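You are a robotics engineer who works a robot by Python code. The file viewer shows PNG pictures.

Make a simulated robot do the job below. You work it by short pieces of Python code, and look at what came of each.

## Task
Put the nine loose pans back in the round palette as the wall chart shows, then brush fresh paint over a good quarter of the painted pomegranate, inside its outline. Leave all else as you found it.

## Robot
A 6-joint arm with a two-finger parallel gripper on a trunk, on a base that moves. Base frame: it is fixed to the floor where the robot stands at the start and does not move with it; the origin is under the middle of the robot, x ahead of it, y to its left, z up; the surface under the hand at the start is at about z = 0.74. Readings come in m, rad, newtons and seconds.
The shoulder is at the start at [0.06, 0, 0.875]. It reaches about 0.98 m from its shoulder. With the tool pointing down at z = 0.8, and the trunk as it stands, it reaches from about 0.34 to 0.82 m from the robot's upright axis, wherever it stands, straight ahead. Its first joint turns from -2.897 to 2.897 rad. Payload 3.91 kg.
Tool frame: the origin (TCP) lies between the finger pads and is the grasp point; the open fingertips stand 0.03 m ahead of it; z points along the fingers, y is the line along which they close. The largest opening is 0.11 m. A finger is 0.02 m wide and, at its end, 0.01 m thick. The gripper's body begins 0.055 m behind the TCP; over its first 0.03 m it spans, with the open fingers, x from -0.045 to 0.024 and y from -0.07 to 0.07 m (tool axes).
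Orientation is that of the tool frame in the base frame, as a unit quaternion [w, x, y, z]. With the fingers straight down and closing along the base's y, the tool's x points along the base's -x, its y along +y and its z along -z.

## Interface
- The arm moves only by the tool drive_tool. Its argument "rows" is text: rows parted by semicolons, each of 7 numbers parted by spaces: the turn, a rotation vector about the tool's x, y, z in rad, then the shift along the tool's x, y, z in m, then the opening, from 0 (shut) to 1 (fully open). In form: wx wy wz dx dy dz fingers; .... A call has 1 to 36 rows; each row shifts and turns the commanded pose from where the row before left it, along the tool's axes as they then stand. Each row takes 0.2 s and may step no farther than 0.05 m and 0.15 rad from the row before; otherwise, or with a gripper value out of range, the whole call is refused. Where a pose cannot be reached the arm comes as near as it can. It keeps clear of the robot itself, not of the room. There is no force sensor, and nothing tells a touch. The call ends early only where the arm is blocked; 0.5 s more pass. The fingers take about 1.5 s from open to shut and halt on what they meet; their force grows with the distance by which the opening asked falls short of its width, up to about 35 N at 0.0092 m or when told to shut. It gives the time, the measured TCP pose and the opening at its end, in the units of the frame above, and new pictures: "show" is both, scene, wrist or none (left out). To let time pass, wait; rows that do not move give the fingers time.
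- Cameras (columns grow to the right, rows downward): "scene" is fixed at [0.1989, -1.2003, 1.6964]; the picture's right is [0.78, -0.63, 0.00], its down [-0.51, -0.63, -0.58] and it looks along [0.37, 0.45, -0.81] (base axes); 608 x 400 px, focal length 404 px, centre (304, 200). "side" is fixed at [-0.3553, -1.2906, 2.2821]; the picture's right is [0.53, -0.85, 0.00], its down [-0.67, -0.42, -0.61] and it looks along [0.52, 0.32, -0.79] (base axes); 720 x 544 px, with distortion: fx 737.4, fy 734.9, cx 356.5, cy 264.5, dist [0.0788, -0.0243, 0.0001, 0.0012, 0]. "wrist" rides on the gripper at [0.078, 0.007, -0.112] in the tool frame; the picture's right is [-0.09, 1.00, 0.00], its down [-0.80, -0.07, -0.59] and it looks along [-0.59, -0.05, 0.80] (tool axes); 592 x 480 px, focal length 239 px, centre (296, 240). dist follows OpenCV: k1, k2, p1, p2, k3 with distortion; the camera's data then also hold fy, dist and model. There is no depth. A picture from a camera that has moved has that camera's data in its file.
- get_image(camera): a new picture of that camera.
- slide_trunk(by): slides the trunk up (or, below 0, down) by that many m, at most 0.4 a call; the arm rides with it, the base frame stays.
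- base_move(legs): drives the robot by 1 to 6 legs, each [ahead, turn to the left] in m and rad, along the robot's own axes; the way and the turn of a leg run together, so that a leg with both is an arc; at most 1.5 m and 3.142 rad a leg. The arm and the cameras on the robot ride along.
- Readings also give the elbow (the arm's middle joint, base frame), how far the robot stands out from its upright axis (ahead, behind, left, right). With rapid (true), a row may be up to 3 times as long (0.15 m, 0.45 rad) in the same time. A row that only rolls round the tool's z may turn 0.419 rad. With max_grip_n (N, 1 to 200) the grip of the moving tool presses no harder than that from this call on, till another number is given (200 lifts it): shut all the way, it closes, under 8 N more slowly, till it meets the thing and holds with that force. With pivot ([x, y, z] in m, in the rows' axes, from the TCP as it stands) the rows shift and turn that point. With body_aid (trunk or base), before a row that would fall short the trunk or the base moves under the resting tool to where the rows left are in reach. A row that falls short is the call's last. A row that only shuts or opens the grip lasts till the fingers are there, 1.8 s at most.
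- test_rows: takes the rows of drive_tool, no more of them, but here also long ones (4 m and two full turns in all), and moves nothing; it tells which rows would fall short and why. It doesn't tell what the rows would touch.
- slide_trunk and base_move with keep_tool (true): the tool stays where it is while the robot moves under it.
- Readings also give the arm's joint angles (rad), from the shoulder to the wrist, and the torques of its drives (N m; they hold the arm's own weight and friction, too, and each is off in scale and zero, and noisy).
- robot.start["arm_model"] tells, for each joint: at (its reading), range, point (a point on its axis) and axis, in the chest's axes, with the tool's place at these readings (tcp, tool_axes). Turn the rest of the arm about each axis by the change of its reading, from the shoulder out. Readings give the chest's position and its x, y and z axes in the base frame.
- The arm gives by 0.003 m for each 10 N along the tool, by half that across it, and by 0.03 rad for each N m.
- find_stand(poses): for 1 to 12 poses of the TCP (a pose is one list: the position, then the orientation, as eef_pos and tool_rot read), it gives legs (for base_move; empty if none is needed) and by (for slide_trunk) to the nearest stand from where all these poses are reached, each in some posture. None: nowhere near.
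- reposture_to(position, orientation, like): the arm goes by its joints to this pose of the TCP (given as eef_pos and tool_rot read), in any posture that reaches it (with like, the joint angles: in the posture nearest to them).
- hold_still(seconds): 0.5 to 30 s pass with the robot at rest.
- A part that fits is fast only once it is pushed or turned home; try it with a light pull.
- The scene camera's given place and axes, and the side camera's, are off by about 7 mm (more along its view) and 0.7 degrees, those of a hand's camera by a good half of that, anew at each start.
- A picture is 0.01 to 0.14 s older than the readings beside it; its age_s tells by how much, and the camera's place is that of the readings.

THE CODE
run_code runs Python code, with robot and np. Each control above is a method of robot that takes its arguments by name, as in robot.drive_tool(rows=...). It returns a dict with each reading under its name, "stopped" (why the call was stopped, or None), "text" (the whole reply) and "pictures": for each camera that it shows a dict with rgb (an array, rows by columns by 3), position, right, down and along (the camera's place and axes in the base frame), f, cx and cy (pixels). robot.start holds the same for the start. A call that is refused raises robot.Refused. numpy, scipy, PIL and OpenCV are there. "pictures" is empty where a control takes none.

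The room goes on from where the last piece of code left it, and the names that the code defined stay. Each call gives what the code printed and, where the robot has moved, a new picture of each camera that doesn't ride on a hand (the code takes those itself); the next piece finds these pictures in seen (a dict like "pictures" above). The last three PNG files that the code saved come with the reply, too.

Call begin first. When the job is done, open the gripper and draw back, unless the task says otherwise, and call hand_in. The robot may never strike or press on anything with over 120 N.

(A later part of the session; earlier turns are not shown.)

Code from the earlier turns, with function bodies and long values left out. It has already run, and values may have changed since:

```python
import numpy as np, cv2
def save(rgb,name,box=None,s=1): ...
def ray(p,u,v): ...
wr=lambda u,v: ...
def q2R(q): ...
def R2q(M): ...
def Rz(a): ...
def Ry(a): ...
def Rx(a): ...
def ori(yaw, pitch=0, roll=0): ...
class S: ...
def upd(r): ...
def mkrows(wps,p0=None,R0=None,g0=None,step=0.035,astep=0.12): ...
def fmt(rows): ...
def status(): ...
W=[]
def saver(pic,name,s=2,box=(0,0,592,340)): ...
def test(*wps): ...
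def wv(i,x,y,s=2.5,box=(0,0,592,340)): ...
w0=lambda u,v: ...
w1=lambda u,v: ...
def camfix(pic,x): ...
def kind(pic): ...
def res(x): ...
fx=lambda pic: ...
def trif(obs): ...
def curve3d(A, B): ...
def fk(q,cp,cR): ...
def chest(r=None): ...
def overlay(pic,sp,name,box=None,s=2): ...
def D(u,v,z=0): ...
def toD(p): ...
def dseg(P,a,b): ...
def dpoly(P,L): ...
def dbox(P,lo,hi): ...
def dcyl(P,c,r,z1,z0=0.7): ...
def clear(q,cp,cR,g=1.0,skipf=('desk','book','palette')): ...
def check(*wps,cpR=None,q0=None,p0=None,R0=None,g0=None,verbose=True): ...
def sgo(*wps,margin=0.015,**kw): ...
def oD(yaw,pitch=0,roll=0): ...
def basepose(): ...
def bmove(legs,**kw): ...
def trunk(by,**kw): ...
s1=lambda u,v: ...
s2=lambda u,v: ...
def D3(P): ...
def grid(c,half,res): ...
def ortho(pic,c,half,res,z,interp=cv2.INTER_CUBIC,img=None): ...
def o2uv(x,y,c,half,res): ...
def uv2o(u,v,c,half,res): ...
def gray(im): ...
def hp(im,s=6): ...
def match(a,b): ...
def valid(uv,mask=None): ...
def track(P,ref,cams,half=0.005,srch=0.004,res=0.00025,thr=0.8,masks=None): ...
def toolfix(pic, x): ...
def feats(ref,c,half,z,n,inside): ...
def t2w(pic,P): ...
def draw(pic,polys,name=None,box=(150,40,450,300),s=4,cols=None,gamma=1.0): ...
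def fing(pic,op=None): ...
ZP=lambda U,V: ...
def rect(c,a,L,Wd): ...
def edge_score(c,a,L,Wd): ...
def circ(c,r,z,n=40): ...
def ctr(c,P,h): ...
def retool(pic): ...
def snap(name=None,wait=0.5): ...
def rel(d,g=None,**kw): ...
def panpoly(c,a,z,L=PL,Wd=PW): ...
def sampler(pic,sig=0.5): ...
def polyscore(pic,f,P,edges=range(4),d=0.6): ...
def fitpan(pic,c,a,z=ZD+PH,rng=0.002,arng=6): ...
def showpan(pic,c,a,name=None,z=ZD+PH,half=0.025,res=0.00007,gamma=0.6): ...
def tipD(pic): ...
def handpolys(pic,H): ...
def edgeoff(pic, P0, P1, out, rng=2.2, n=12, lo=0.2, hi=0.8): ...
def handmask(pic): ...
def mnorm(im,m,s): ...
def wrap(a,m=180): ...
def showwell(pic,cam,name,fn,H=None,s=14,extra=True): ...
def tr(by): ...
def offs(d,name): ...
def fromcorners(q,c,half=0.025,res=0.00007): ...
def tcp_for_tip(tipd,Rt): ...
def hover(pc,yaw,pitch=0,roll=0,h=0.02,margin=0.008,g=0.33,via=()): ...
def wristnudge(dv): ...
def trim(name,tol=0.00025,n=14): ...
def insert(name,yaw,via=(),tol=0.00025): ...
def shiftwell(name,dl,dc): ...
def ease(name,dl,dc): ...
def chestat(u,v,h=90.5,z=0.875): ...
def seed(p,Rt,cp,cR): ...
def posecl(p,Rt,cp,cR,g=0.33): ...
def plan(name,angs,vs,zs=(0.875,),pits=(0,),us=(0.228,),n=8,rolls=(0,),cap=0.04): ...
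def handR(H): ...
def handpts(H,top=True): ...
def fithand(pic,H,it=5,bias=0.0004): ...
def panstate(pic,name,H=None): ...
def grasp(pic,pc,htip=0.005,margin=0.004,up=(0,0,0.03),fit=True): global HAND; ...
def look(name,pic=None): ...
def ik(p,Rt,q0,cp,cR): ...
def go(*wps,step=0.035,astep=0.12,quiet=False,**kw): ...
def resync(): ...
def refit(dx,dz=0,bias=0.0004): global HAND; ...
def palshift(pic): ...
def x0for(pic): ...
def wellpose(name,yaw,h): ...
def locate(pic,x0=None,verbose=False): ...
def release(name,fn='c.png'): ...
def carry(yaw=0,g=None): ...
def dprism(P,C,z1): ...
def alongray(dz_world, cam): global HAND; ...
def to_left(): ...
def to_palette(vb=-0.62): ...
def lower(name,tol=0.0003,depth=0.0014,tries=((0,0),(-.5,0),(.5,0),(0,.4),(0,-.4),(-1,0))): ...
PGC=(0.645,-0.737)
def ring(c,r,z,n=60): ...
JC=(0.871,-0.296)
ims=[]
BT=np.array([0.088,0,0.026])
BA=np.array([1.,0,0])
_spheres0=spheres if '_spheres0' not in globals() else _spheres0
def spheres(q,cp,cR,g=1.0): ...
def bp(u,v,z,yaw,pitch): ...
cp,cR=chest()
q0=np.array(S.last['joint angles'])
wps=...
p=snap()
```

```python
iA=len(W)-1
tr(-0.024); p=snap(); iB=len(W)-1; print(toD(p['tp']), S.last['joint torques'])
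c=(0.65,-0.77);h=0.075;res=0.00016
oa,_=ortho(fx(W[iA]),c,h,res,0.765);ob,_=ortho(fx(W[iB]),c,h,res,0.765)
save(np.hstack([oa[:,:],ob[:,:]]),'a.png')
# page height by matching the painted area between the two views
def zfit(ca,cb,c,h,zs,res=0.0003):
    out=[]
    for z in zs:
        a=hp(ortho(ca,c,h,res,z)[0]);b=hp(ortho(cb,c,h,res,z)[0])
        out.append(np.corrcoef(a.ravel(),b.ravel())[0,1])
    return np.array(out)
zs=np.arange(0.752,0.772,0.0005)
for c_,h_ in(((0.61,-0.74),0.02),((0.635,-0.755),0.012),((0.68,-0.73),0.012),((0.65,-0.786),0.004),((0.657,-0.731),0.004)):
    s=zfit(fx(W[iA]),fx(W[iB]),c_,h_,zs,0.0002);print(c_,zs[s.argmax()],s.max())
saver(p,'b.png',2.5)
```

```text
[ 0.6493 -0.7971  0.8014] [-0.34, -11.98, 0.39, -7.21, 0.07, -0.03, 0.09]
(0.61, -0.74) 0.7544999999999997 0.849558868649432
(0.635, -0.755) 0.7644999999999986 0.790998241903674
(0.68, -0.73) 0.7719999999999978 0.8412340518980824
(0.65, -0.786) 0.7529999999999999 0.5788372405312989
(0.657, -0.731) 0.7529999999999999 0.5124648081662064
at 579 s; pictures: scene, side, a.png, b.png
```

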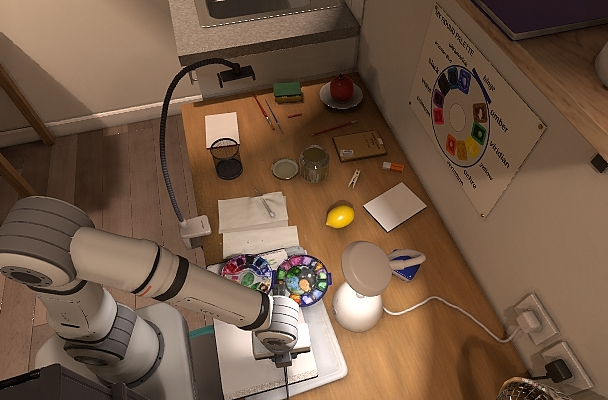

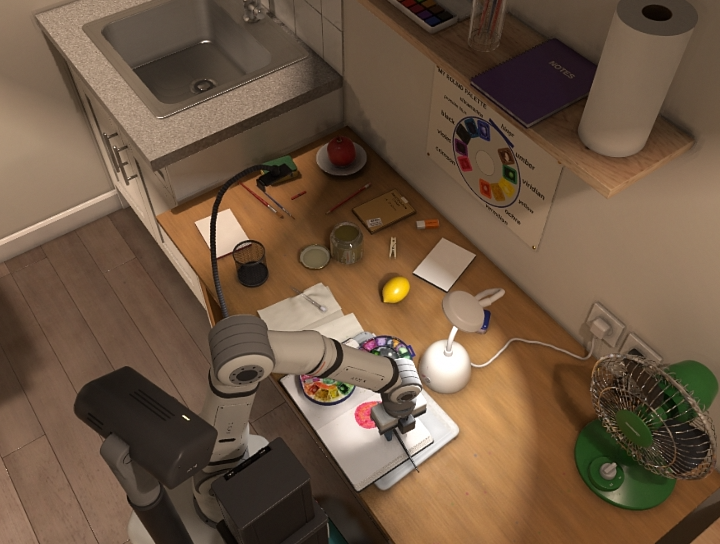

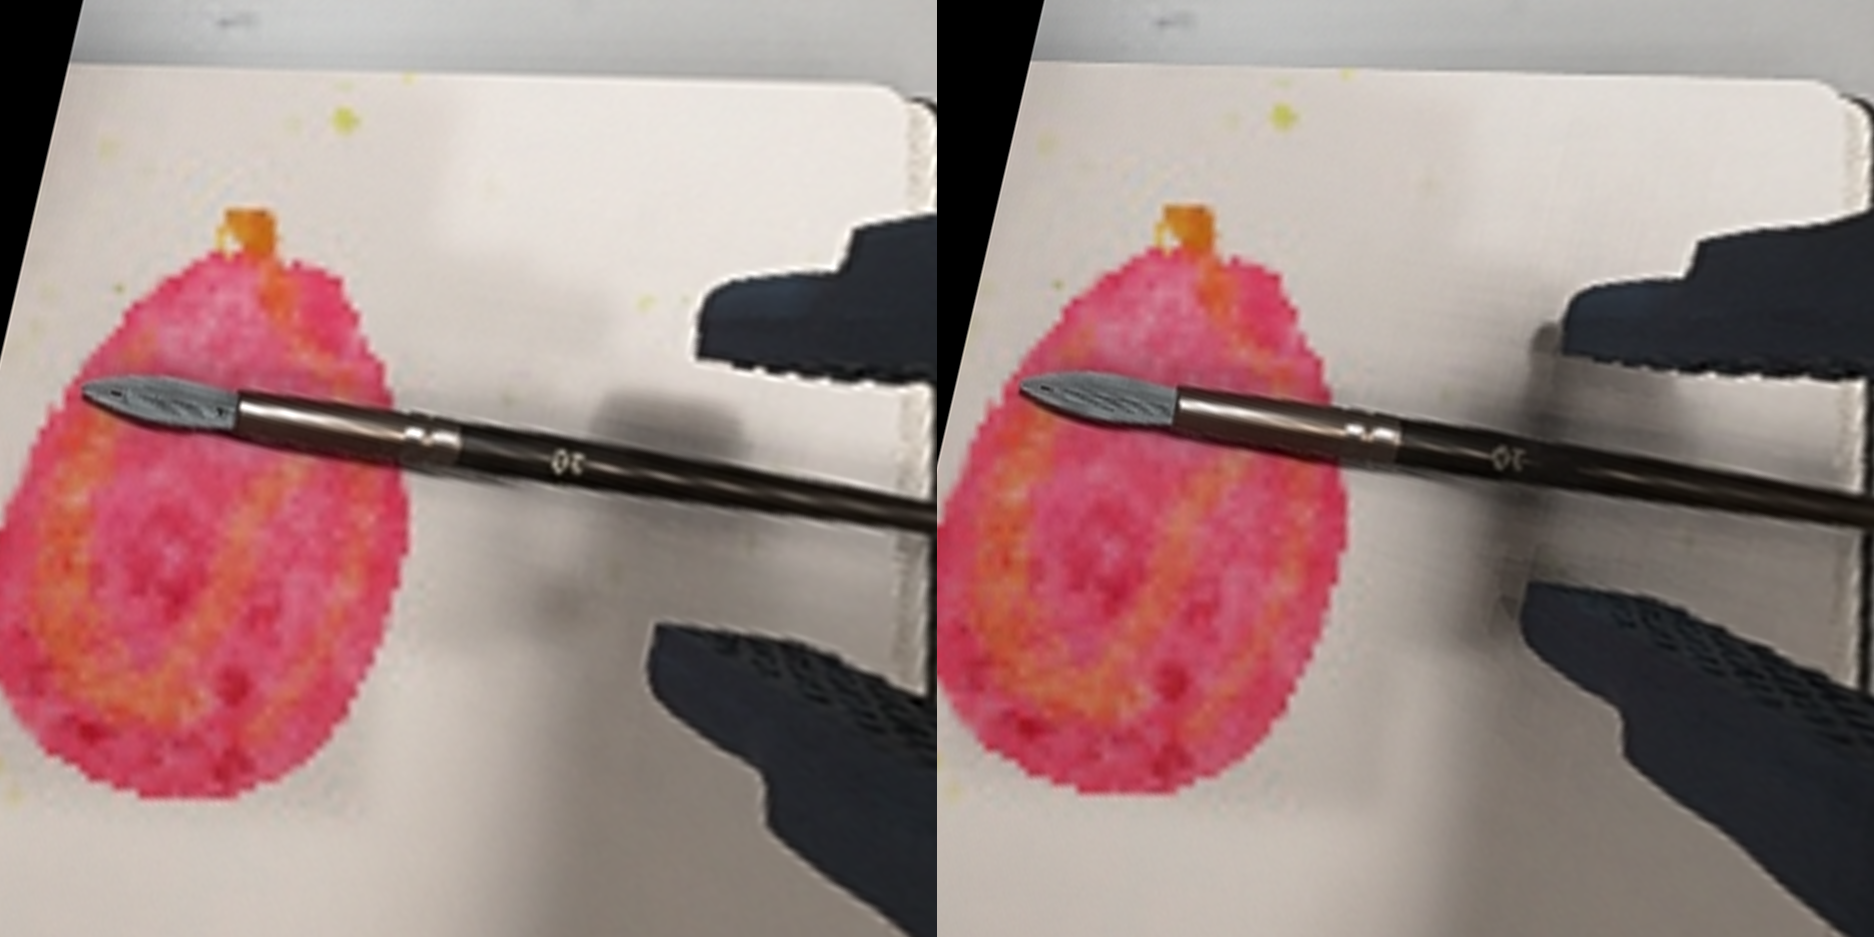

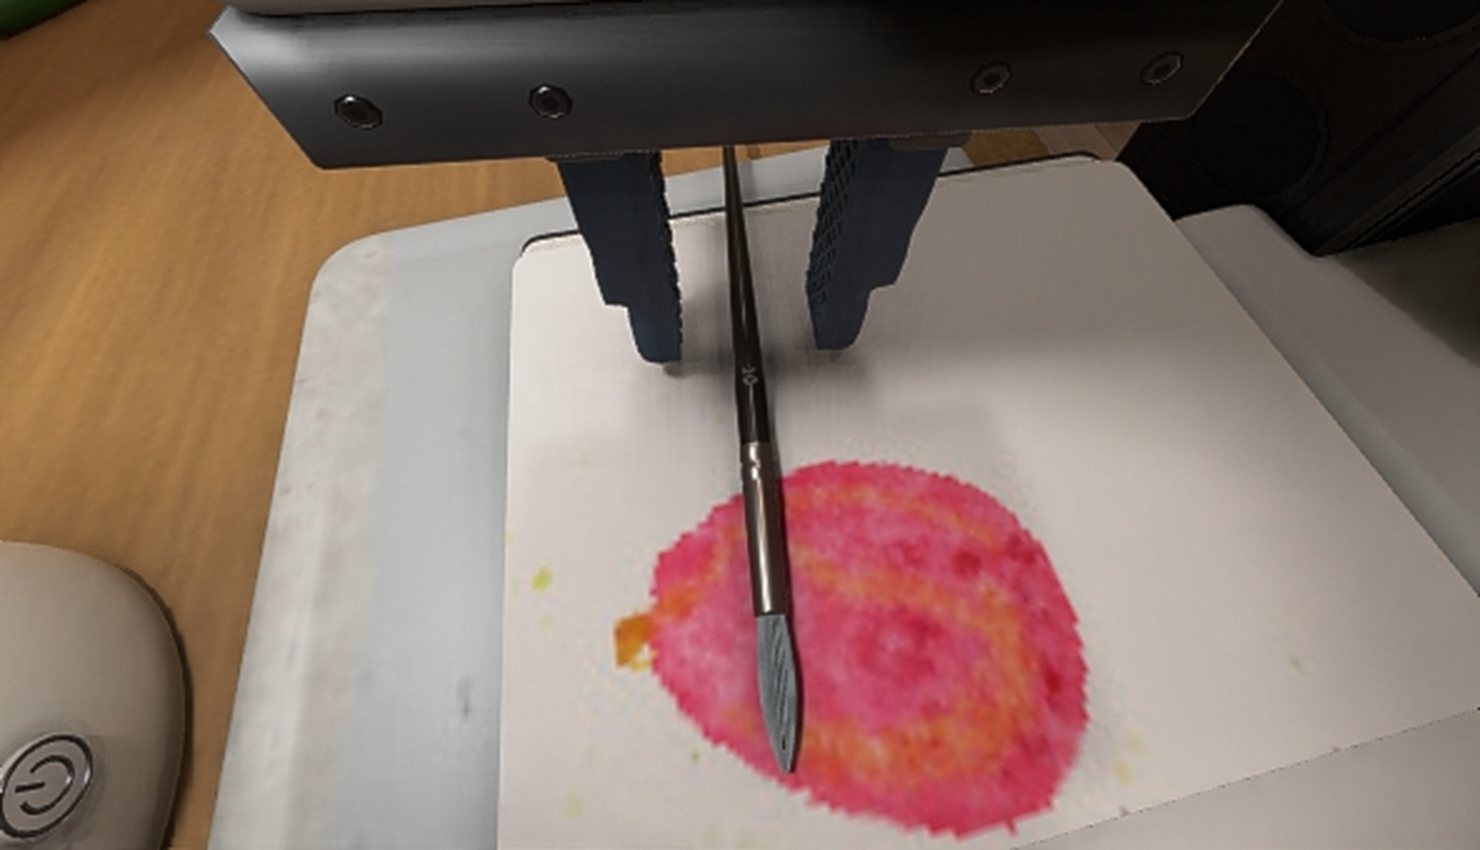

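```python
BR0=dict(tip=(0.6629,-0.7083),ang=-98.0)
def tq(n=3):
    T=[]
    for i in range(n):
        r=robot.hold_still(seconds=0.5);upd(r);T.append(r['joint torques'])
    return np.mean(T,0)
d=D(0.6518-0.6491,-0.7875+0.797,0)
go((S.p+d,S.R,0.25))
p=snap();print(toD(p['tp']),toD(S.p))
T0=tq(2);print(np.round(T0,2))
for k,by in enumerate((-0.003,-0.002,-0.002,-0.001,-0.001,-0.001,-0.001)):
    tr(by);T=tq(2);print(round(S.p[2],4),np.round(toD(S.mp),4),np.round(T-T0,2))
    if (T-T0)[1]>0.7: print('touch');break
p=snap();saver(p,'a.png',5,(196,90,396,250))
```

```text
t 579.4 pos [ 0.3071 -0.9739  0.7993] err mm [ 1.0866  0.745  -1.7   ] rot err [-0.0025 -0.0037  0.0025] open 0.0291 q [1.925, 0.133, 0.0, 2.239, 0.002, 0.763, 1.384] stop None
[ 0.6512 -0.786   0.8009] [ 0.6507 -0.7875  0.801 ]
[  0.23 -11.75  -0.23  -6.5    0.    -0.03   0.06]
0.798 [ 0.6501 -0.7879  0.7967] [-0.03 -0.25  0.31 -0.01 -0.03 -0.02 -0.02]
0.796 [ 0.6511 -0.788   0.7949] [-0.43 -0.39  0.32  0.27 -0.02 -0.03 -0.08]
0.794 [ 0.6496 -0.7858  0.792 ] [-0.34  0.18  0.25 -0.05  0.    0.01 -0.04]
0.793 [ 0.6499 -0.7874  0.7923] [ 0.09 -0.21  0.32  0.16  0.02  0.03 -0.02]
0.792 [ 0.6506 -0.7871  0.7905] [ 0.28  0.71 -0.07  0.37 -0.1   0.   -0.08]
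touch
at 589 s; pictures: scene, side, a.png
```

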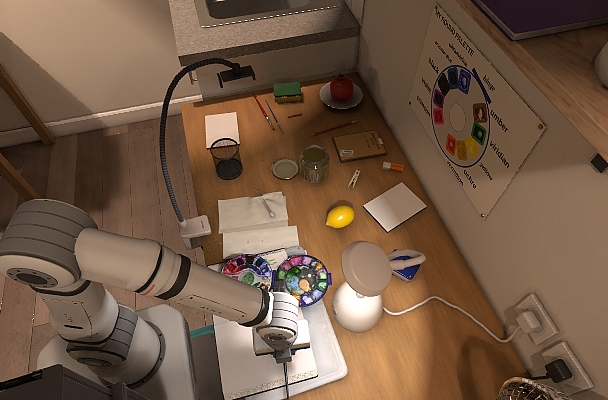

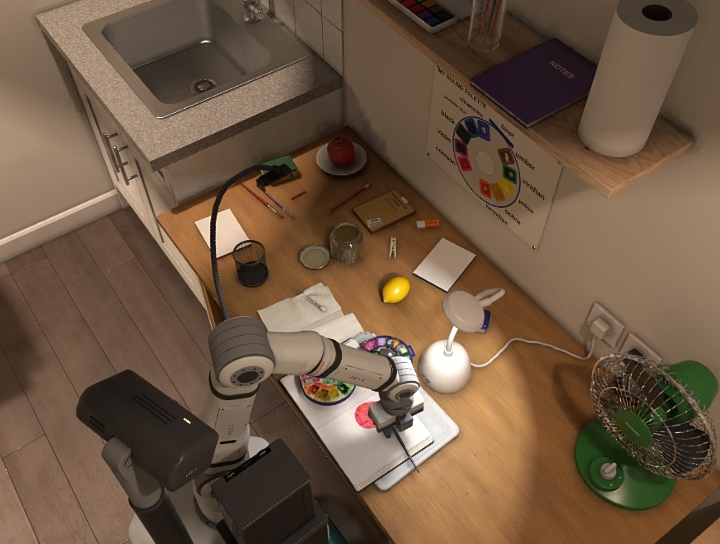

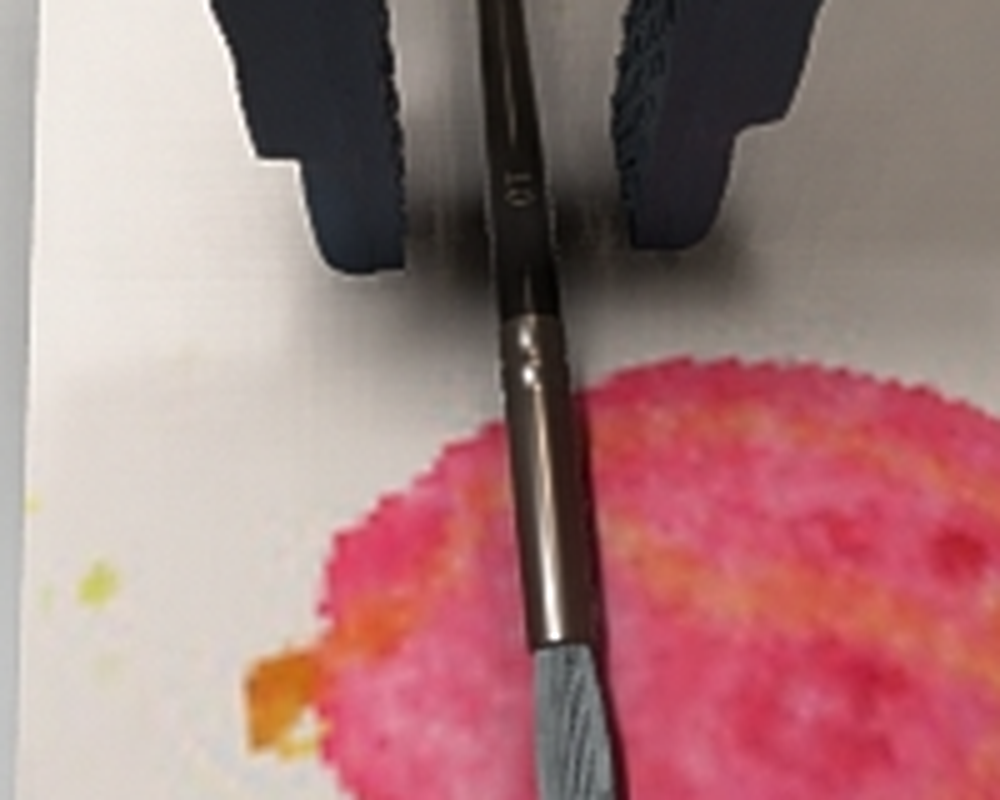

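```python
T=tq(4);print(round(S.p[2],4),np.round(T-T0,2))
for k in range(5):
    tr(-0.0008);T=tq(3);print(round(S.p[2],4),np.round(toD(S.mp),4),np.round(T-T0,2))
    if (T-T0)[1]>1.0: print('touch');break
p=snap();saver(p,'a.png',5,(196,90,396,250))
```

```text
0.792 [-0.13  0.33  0.18  0.54 -0.12 -0.02 -0.01]
0.7912 [ 0.6506 -0.7871  0.7905] [ 0.04  0.5   0.19  0.73 -0.14 -0.03 -0.  ]
0.7904 [ 0.6506 -0.7868  0.7904] [ 0.34  0.93  0.28  0.95 -0.07 -0.04 -0.06]
0.7896 [ 0.6508 -0.787   0.7903] [-0.08  2.34  0.25  1.41 -0.02 -0.09 -0.02]
touch
at 598 s; pictures: scene, side, a.png
```

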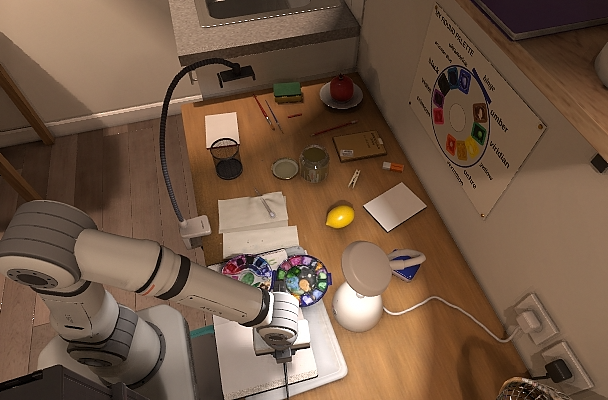

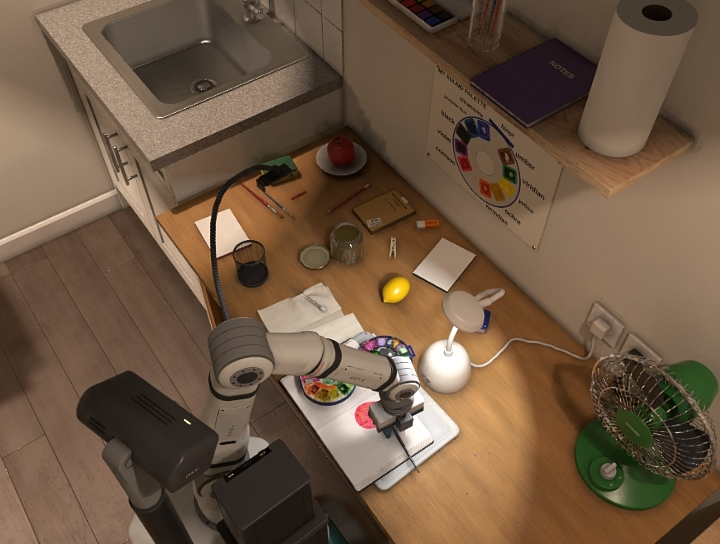

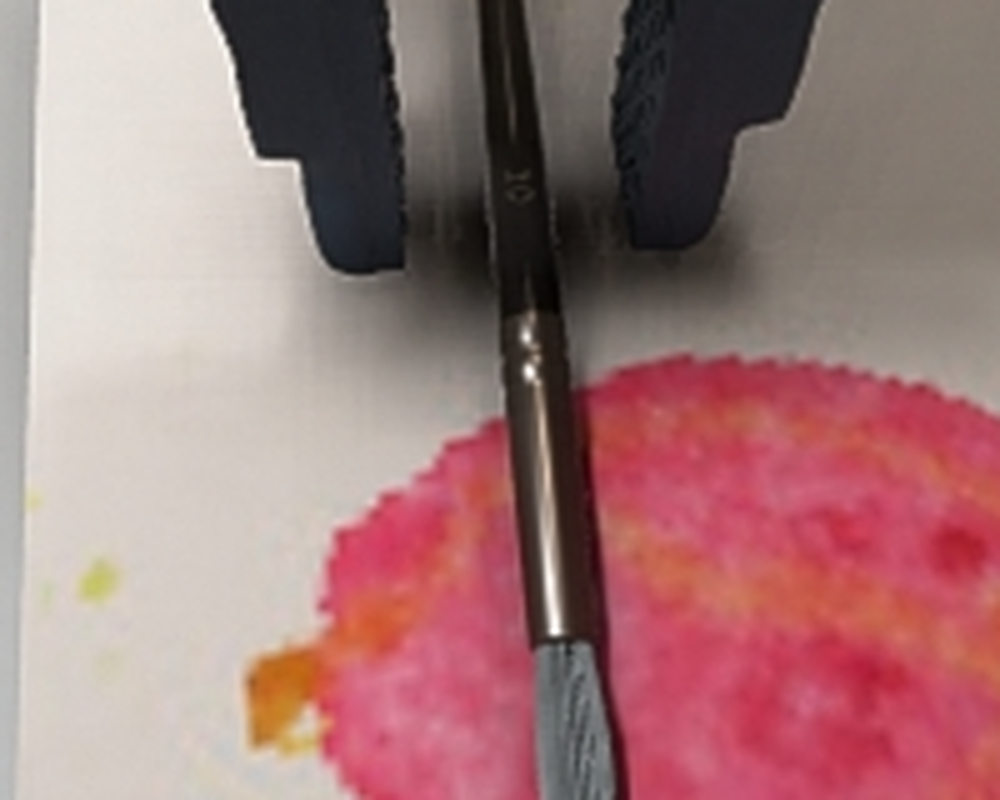

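```python
tr(0.0027);T=tq(2);print(round(S.p[2],4),np.round(T-T0,2))
GRP=(S.p.copy(),S.R.copy())
r=robot.drive_tool(rows='0 0 0 0 0 0 0.12',max_grip_n=28);upd(r);print(r['opening'])
r=robot.drive_tool(rows='0 0 0 0 0 0 0;0 0 0 0 0 0 0;0 0 0 0 0 0 0',max_grip_n=28);upd(r);S.g=0;print(r['opening'])
T=tq(2);print(np.round(T-T0,2),S.last['opening'])
pa=snap();iG=len(W)-1
tr(0.010);pb=snap();print(S.last['opening'],toD(S.mp))
box=(226,10,366,250)
save(np.hstack([draw(fx(q_),[],None,box,4,None,0.7) for q_ in (W[iG-1],pa,pb)]),'a.png')
```

```text
0.7923 [ 0.21  0.07  0.23 -0.04 -0.08  0.07 -0.04]
0.0135
0.0068
[ 0.08 -0.09  0.44  0.14 -0.11  0.07 -0.04] 0.0068
0.0068 [ 0.6512 -0.7871  0.8012]
at 605 s; pictures: scene, side, a.png
```

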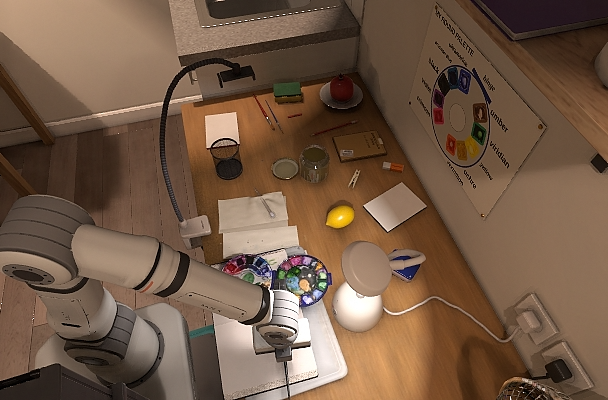

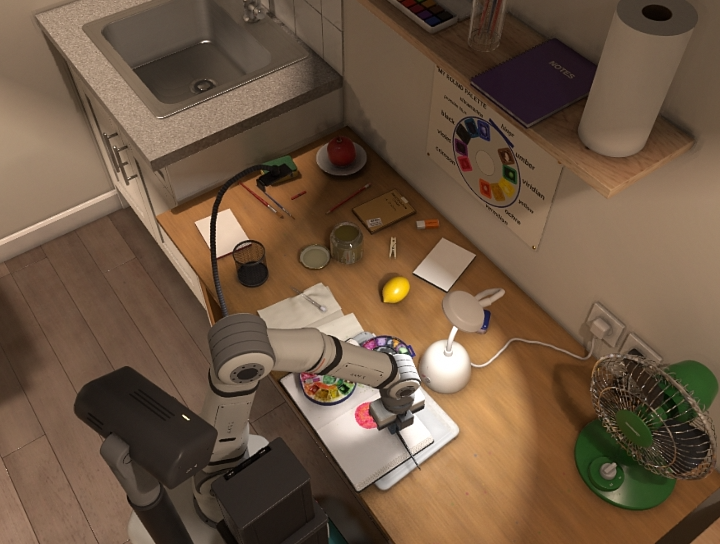

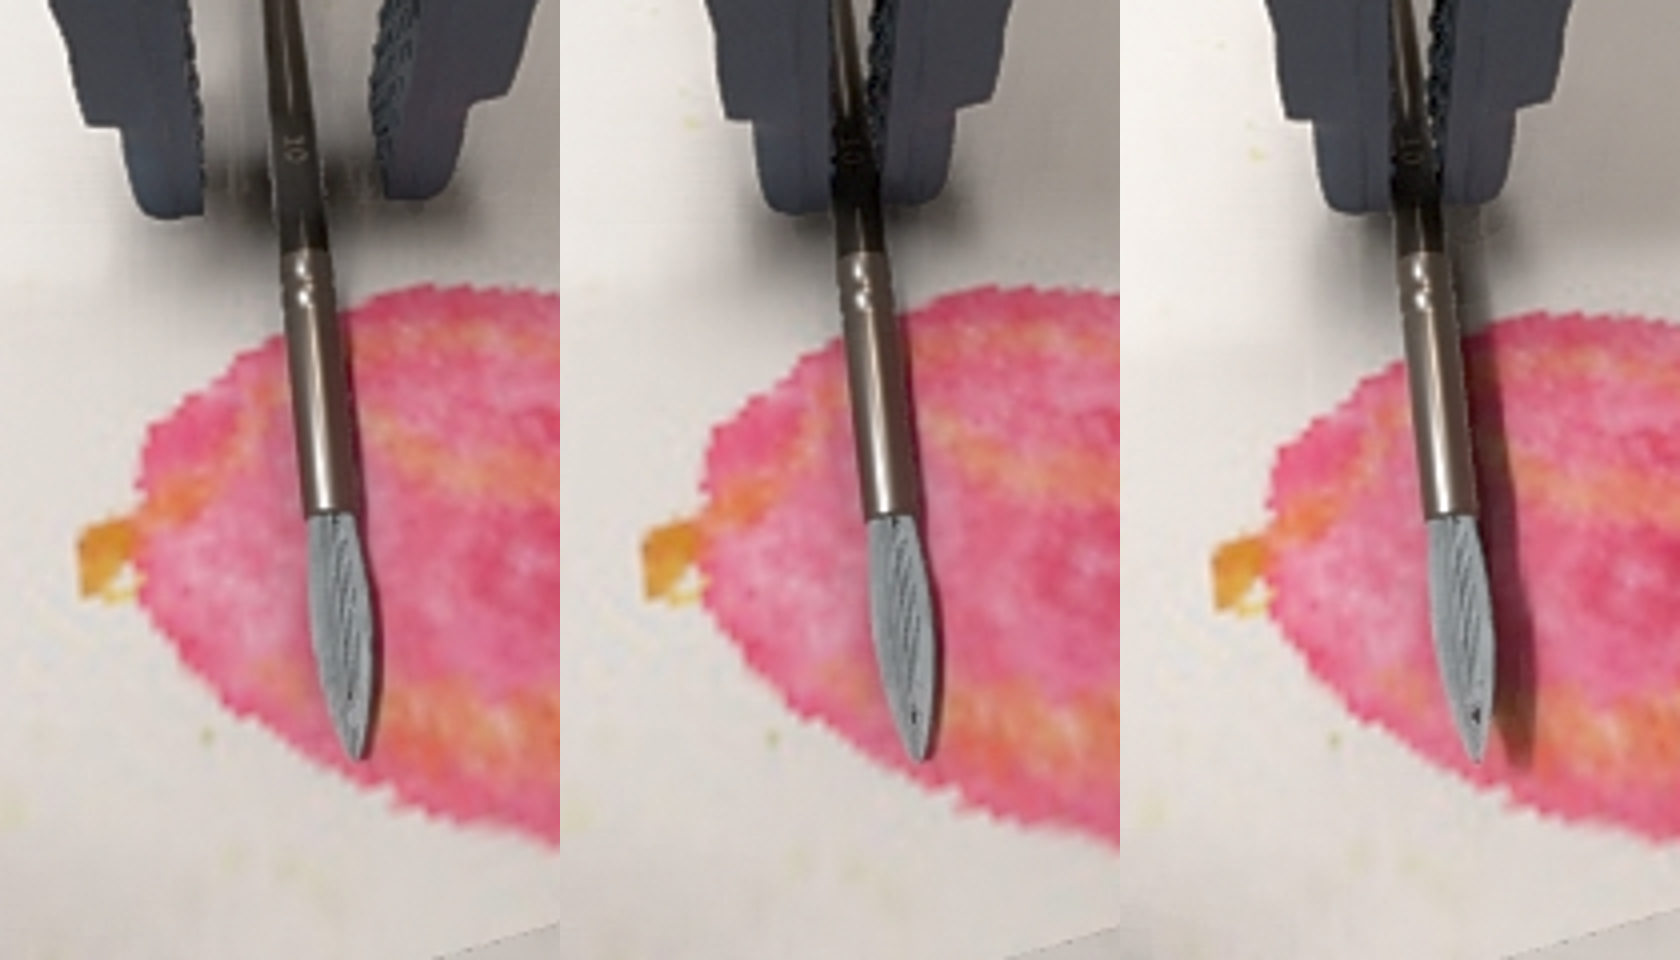

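```python
def toolray(pic,u,v):
    c=fx(pic);o,d=ray(c,u,v);return pic['tR'].T@(o-pic['tp']),pic['tR'].T@d
def tool_onz(pic,u,v,z):
    o,d=toolray(pic,u,v);return o+d*(z-o[2])/d[2]
BT=tool_onz(pb,366-358/4,250-763/4,0.0256);BF=tool_onz(pb,366-332/4,250-517/4,0.0256);print(BT,BF,np.linalg.norm(BT-BF))
BA=(BT-np.array([0,0.0003,0.0256]));BA/=np.linalg.norm(BA);print(BA)
S.brush=True; ZPG=0.7615
tr(0.03)
print(S.last['chest position'])
wps=[(D(0.64,-0.77,0.835),oD(-70,0)),(D(0.64,-0.74,0.835),oD(-30,0))]
sgo(*wps,margin=0.02)
p=snap();iB1=len(W)-1;saver(p,'a.png',2)
```

```text
[0.0794 0.0006 0.0256] [0.0541 0.0004 0.0256] 0.025253715389287574
[1.     0.0033 0.    ]
[0.0004, -0.7837, 0.88]
clear [(0.041, 'book', 'btail'), (0.046, 'lamphead', 'wrist'), (0.056, 'lampbase', 'btail'), (0.062, 'desk', 'btail')] ikerr 0.0000 maxdq 0.07 qend [ 1.81  0.07  0.    2.29 -0.    0.78  0.31]
t 608.2 pos [ 0.3132 -0.9262  0.8324] err mm [-0.8    0.414 -2.6  ] rot err [-0.0036 -0.0027  0.0006] open 0.0068 q [1.808, 0.073, 0.0, 2.297, -0.002, 0.766, 0.316] stop None
at 609 s; pictures: scene, side, a.png
```

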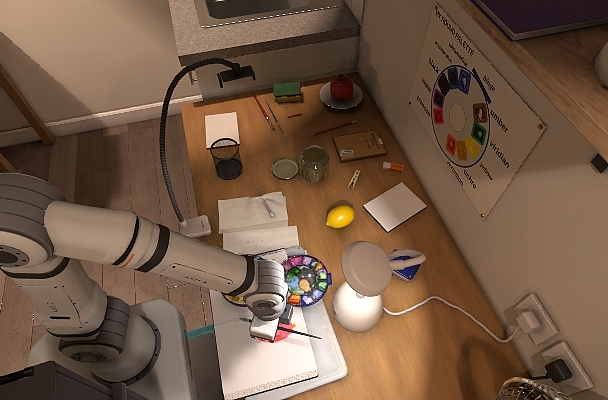

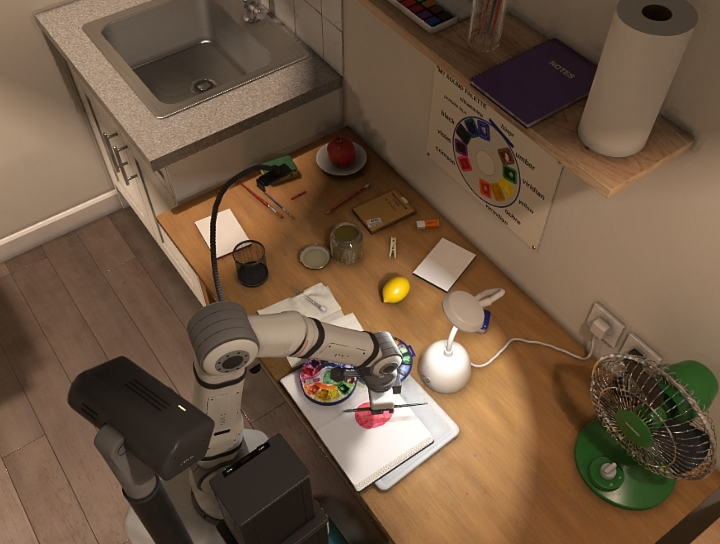

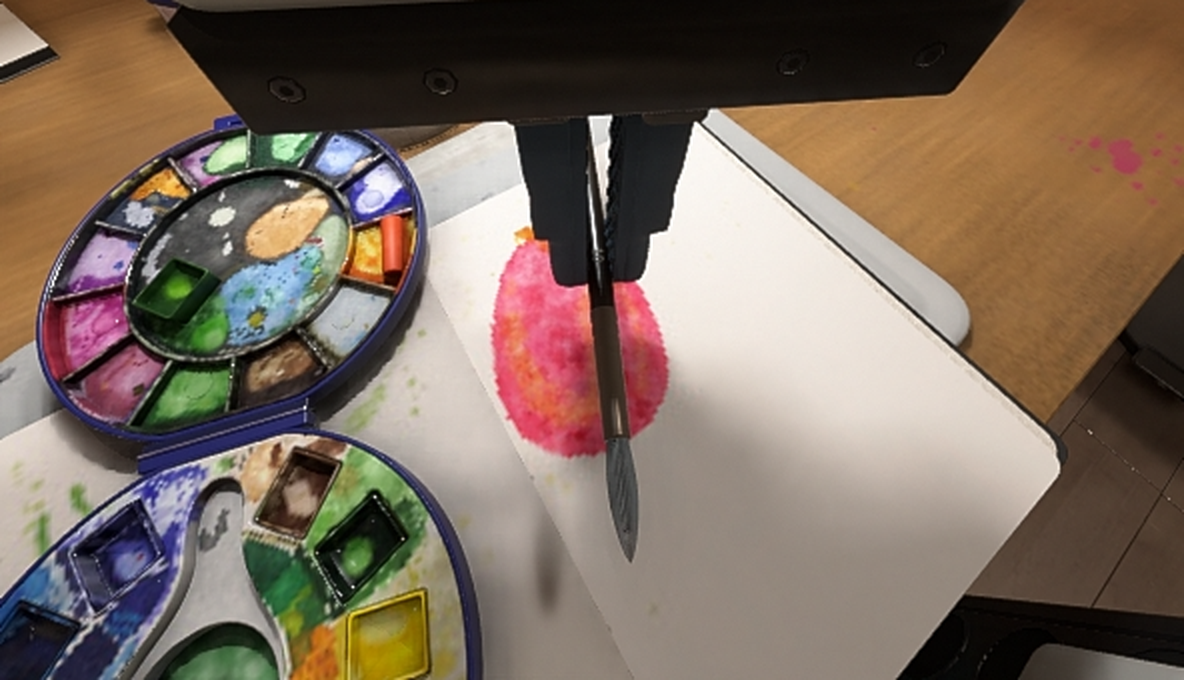

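```python
INS=(D(0.585,-0.69,0.845),oD(90,25))
wps=[(D(0.62,-0.73,0.838),oD(10,3)),(D(0.60,-0.71,0.842),oD(55,12)),INS]
sgo(*wps,margin=0.02)
p=snap();iI0=len(W)-1;saver(p,'a.png',2)
p2=snap();
o,_=ortho(fx(p),PGC,0.06,0.00012,ZPG);save(o,'b.png')
print(iI0,S.last['opening'])
```

```text
clear [(0.03, 'lampbase', 'btail'), (0.033, 'palette', 'btail'), (0.044, 'book', 'btail'), (0.065, 'desk', 'btail')] ikerr 0.0000 maxdq 0.11 qend [ 1.97 -0.01  0.    2.41  0.5   0.96 -2.27]
t 612.9 pos [ 0.2824 -0.8599  0.8433] err mm [ 0.5065 -0.325  -1.7   ] rot err [-0.006  -0.0045 -0.0024] open 0.0068 q [1.96, -0.005, 0.0, 2.423, 0.508, 0.944, -2.278] stop None
244 0.0068
at 614 s; pictures: scene, side, a.png, b.png
```

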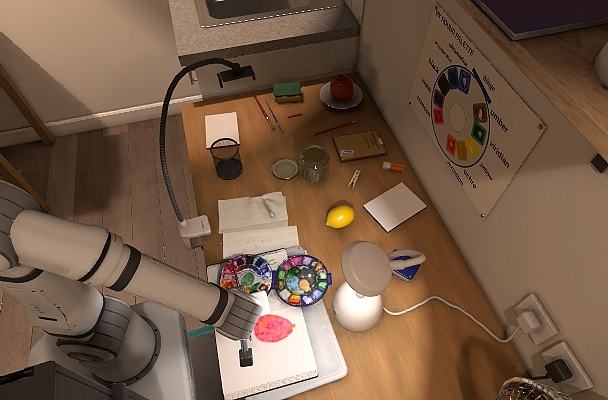

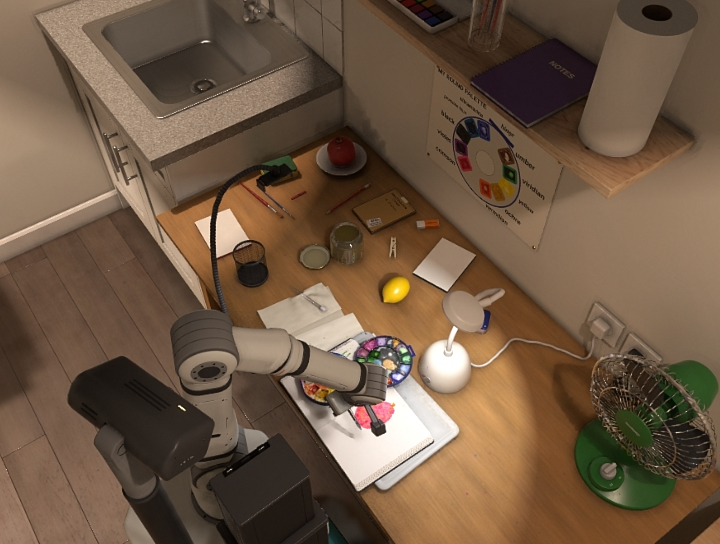

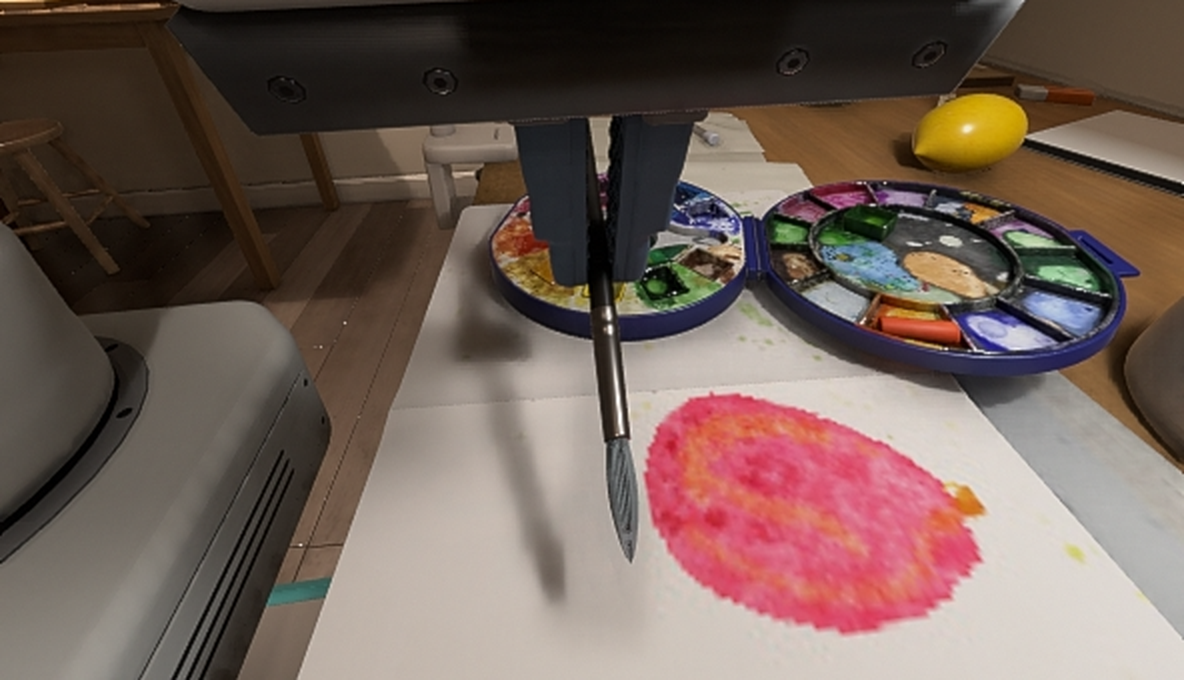

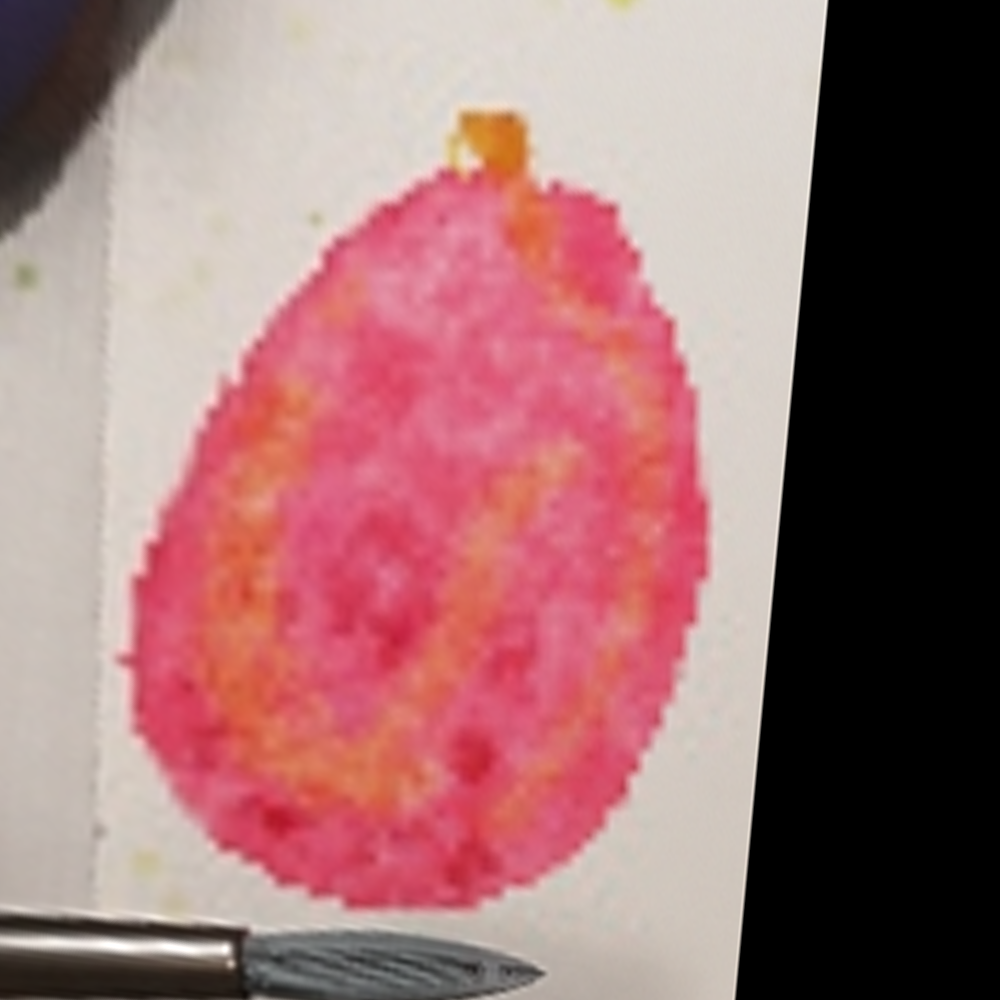

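```python
JY,JP=70,58
hd=np.array([np.cos(np.radians(JY)),np.sin(np.radians(JY))]);JT=np.array(JC)-0.011*hd
toJar=[bp(0.63,-0.68,0.815,90,45),bp(0.70,-0.55,0.835,85,55),bp(0.80,-0.40,0.85,75,58),bp(*JT,0.845,JY,JP)]
sgo(*toJar,margin=0.02)
p=snap()
def tipnow(): return toD(S.mp+S.mR@BT)
print(tipnow())
draw(fx(p),[ring(JC,0.035,0.827),np.array([D(*JT,0.827)]),np.array([D(*JT,0.805)]),t2w(p,BT)],'a.png',(176,0,416,220),4.5,None,0.6)
```

```text
clear [(0.037, 'lamphead', 'wrist'), (0.057, 'palette', 'btail'), (0.073, 'book', 'btail'), (0.075, 'jar', 'finger')] ikerr 0.0000 maxdq 0.07 qend [ 1.21  0.53  0.    1.63  1.37  0.69 -1.84]
t 617.7 pos [ 0.7012 -0.596   0.9252] err mm [-0.7734 -0.1862 -0.695 ] rot err [-0.0016 -0.0018 -0.0034] open 0.0068 q [1.206, 0.527, 0.0, 1.634, 1.379, 0.688, -1.847] stop None
[ 0.8665 -0.3069  0.8442]
at 618 s; pictures: scene, side, a.png
```

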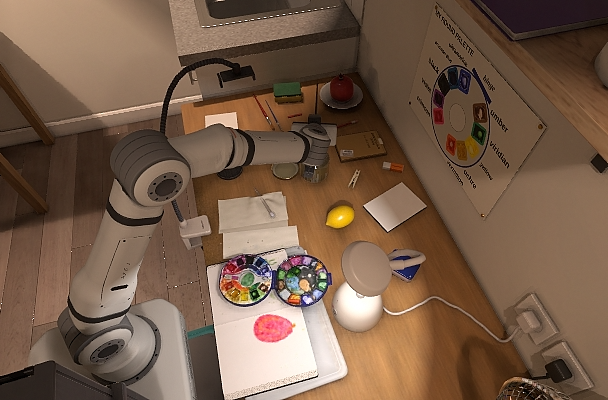

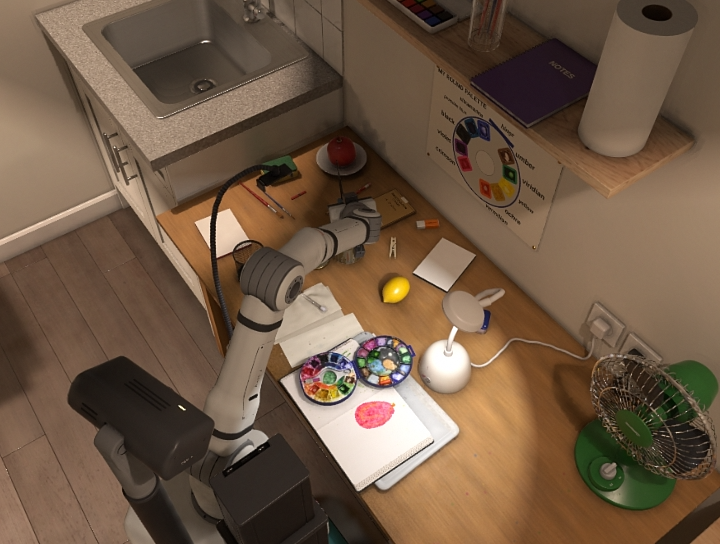

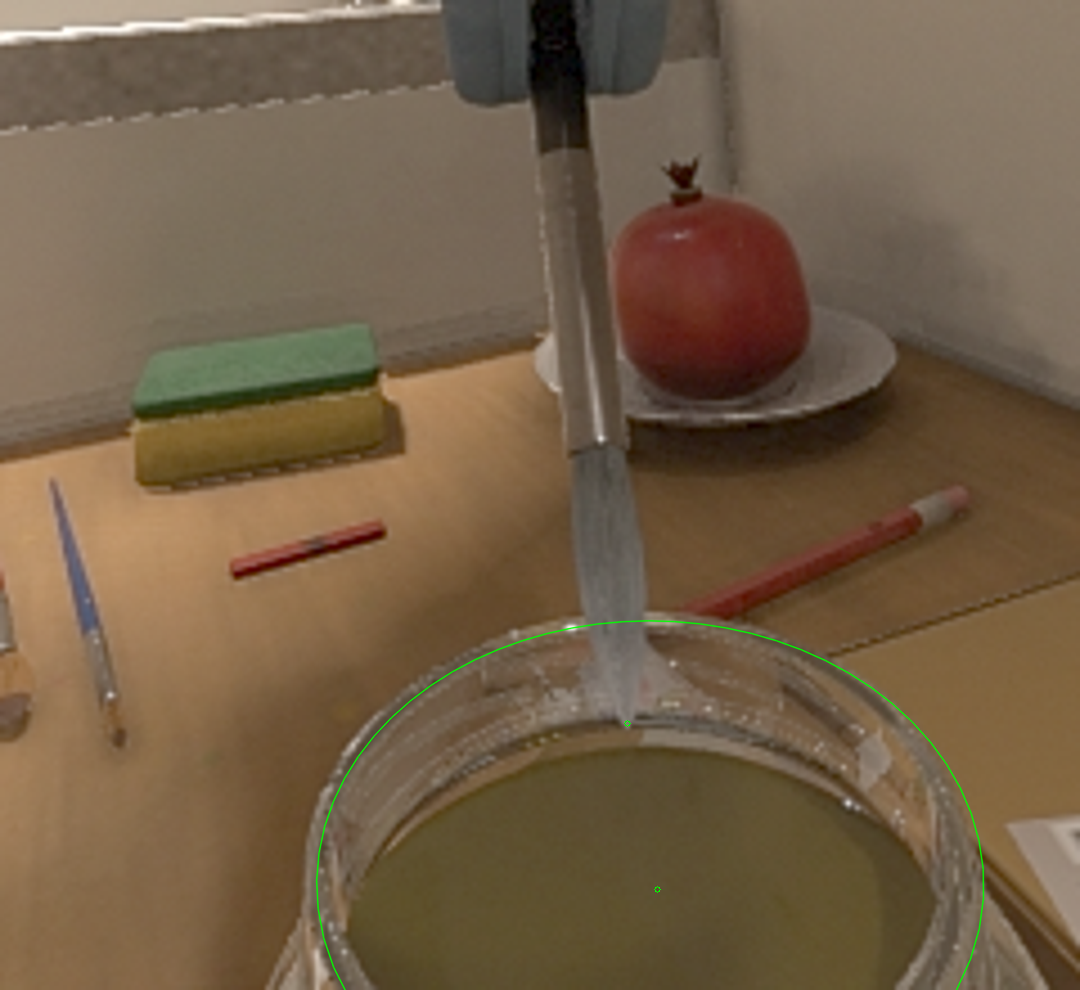

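```python
def crop(p,box=(216,10,346,200),s=4,g=0.6,polys=[]): return draw(fx(p),polys,None,box,s,None,g)
p0=W[-1]
check(bp(*JT,0.785,JY,JP))
go(bp(*JT,0.81,JY,JP),step=0.008,quiet=True)
go(bp(*JT,0.785,JY,JP),step=0.006,quiet=True);p1=snap()
sd=np.array([-hd[1],hd[0]])
go(bp(*(JT+0.007*sd),0.785,JY,JP),bp(*(JT-0.007*sd),0.785,JY,JP),bp(*(JT+0.007*sd),0.785,JY,JP),bp(*JT,0.785,JY,JP),step=0.005,quiet=True)
upd(robot.hold_still(seconds=1.0))
go(bp(*JT,0.815,JY,JP),step=0.006,quiet=True);p2=snap(wait=1.5)
go(bp(*JT,0.845,JY,JP),step=0.008,quiet=True);p3=snap(wait=1.0)
save(np.hstack([crop(q_,(226,10,336,200)) for q_ in (p0,p1,p2,p3)]),'a.png');print(S.last['opening'])
```

```text
clear [(0.015, 'jar', 'finger'), (0.06, 'lemon', 'cam'), (0.095, 'desk', 'cam'), (0.112, 'book', 'cam')] ikerr 0.0000 maxdq 0.07 qend [ 1.21  0.61  0.    1.68  1.53  0.68 -2.04]
0.0068
at 630 s; pictures: scene, side, a.png
```

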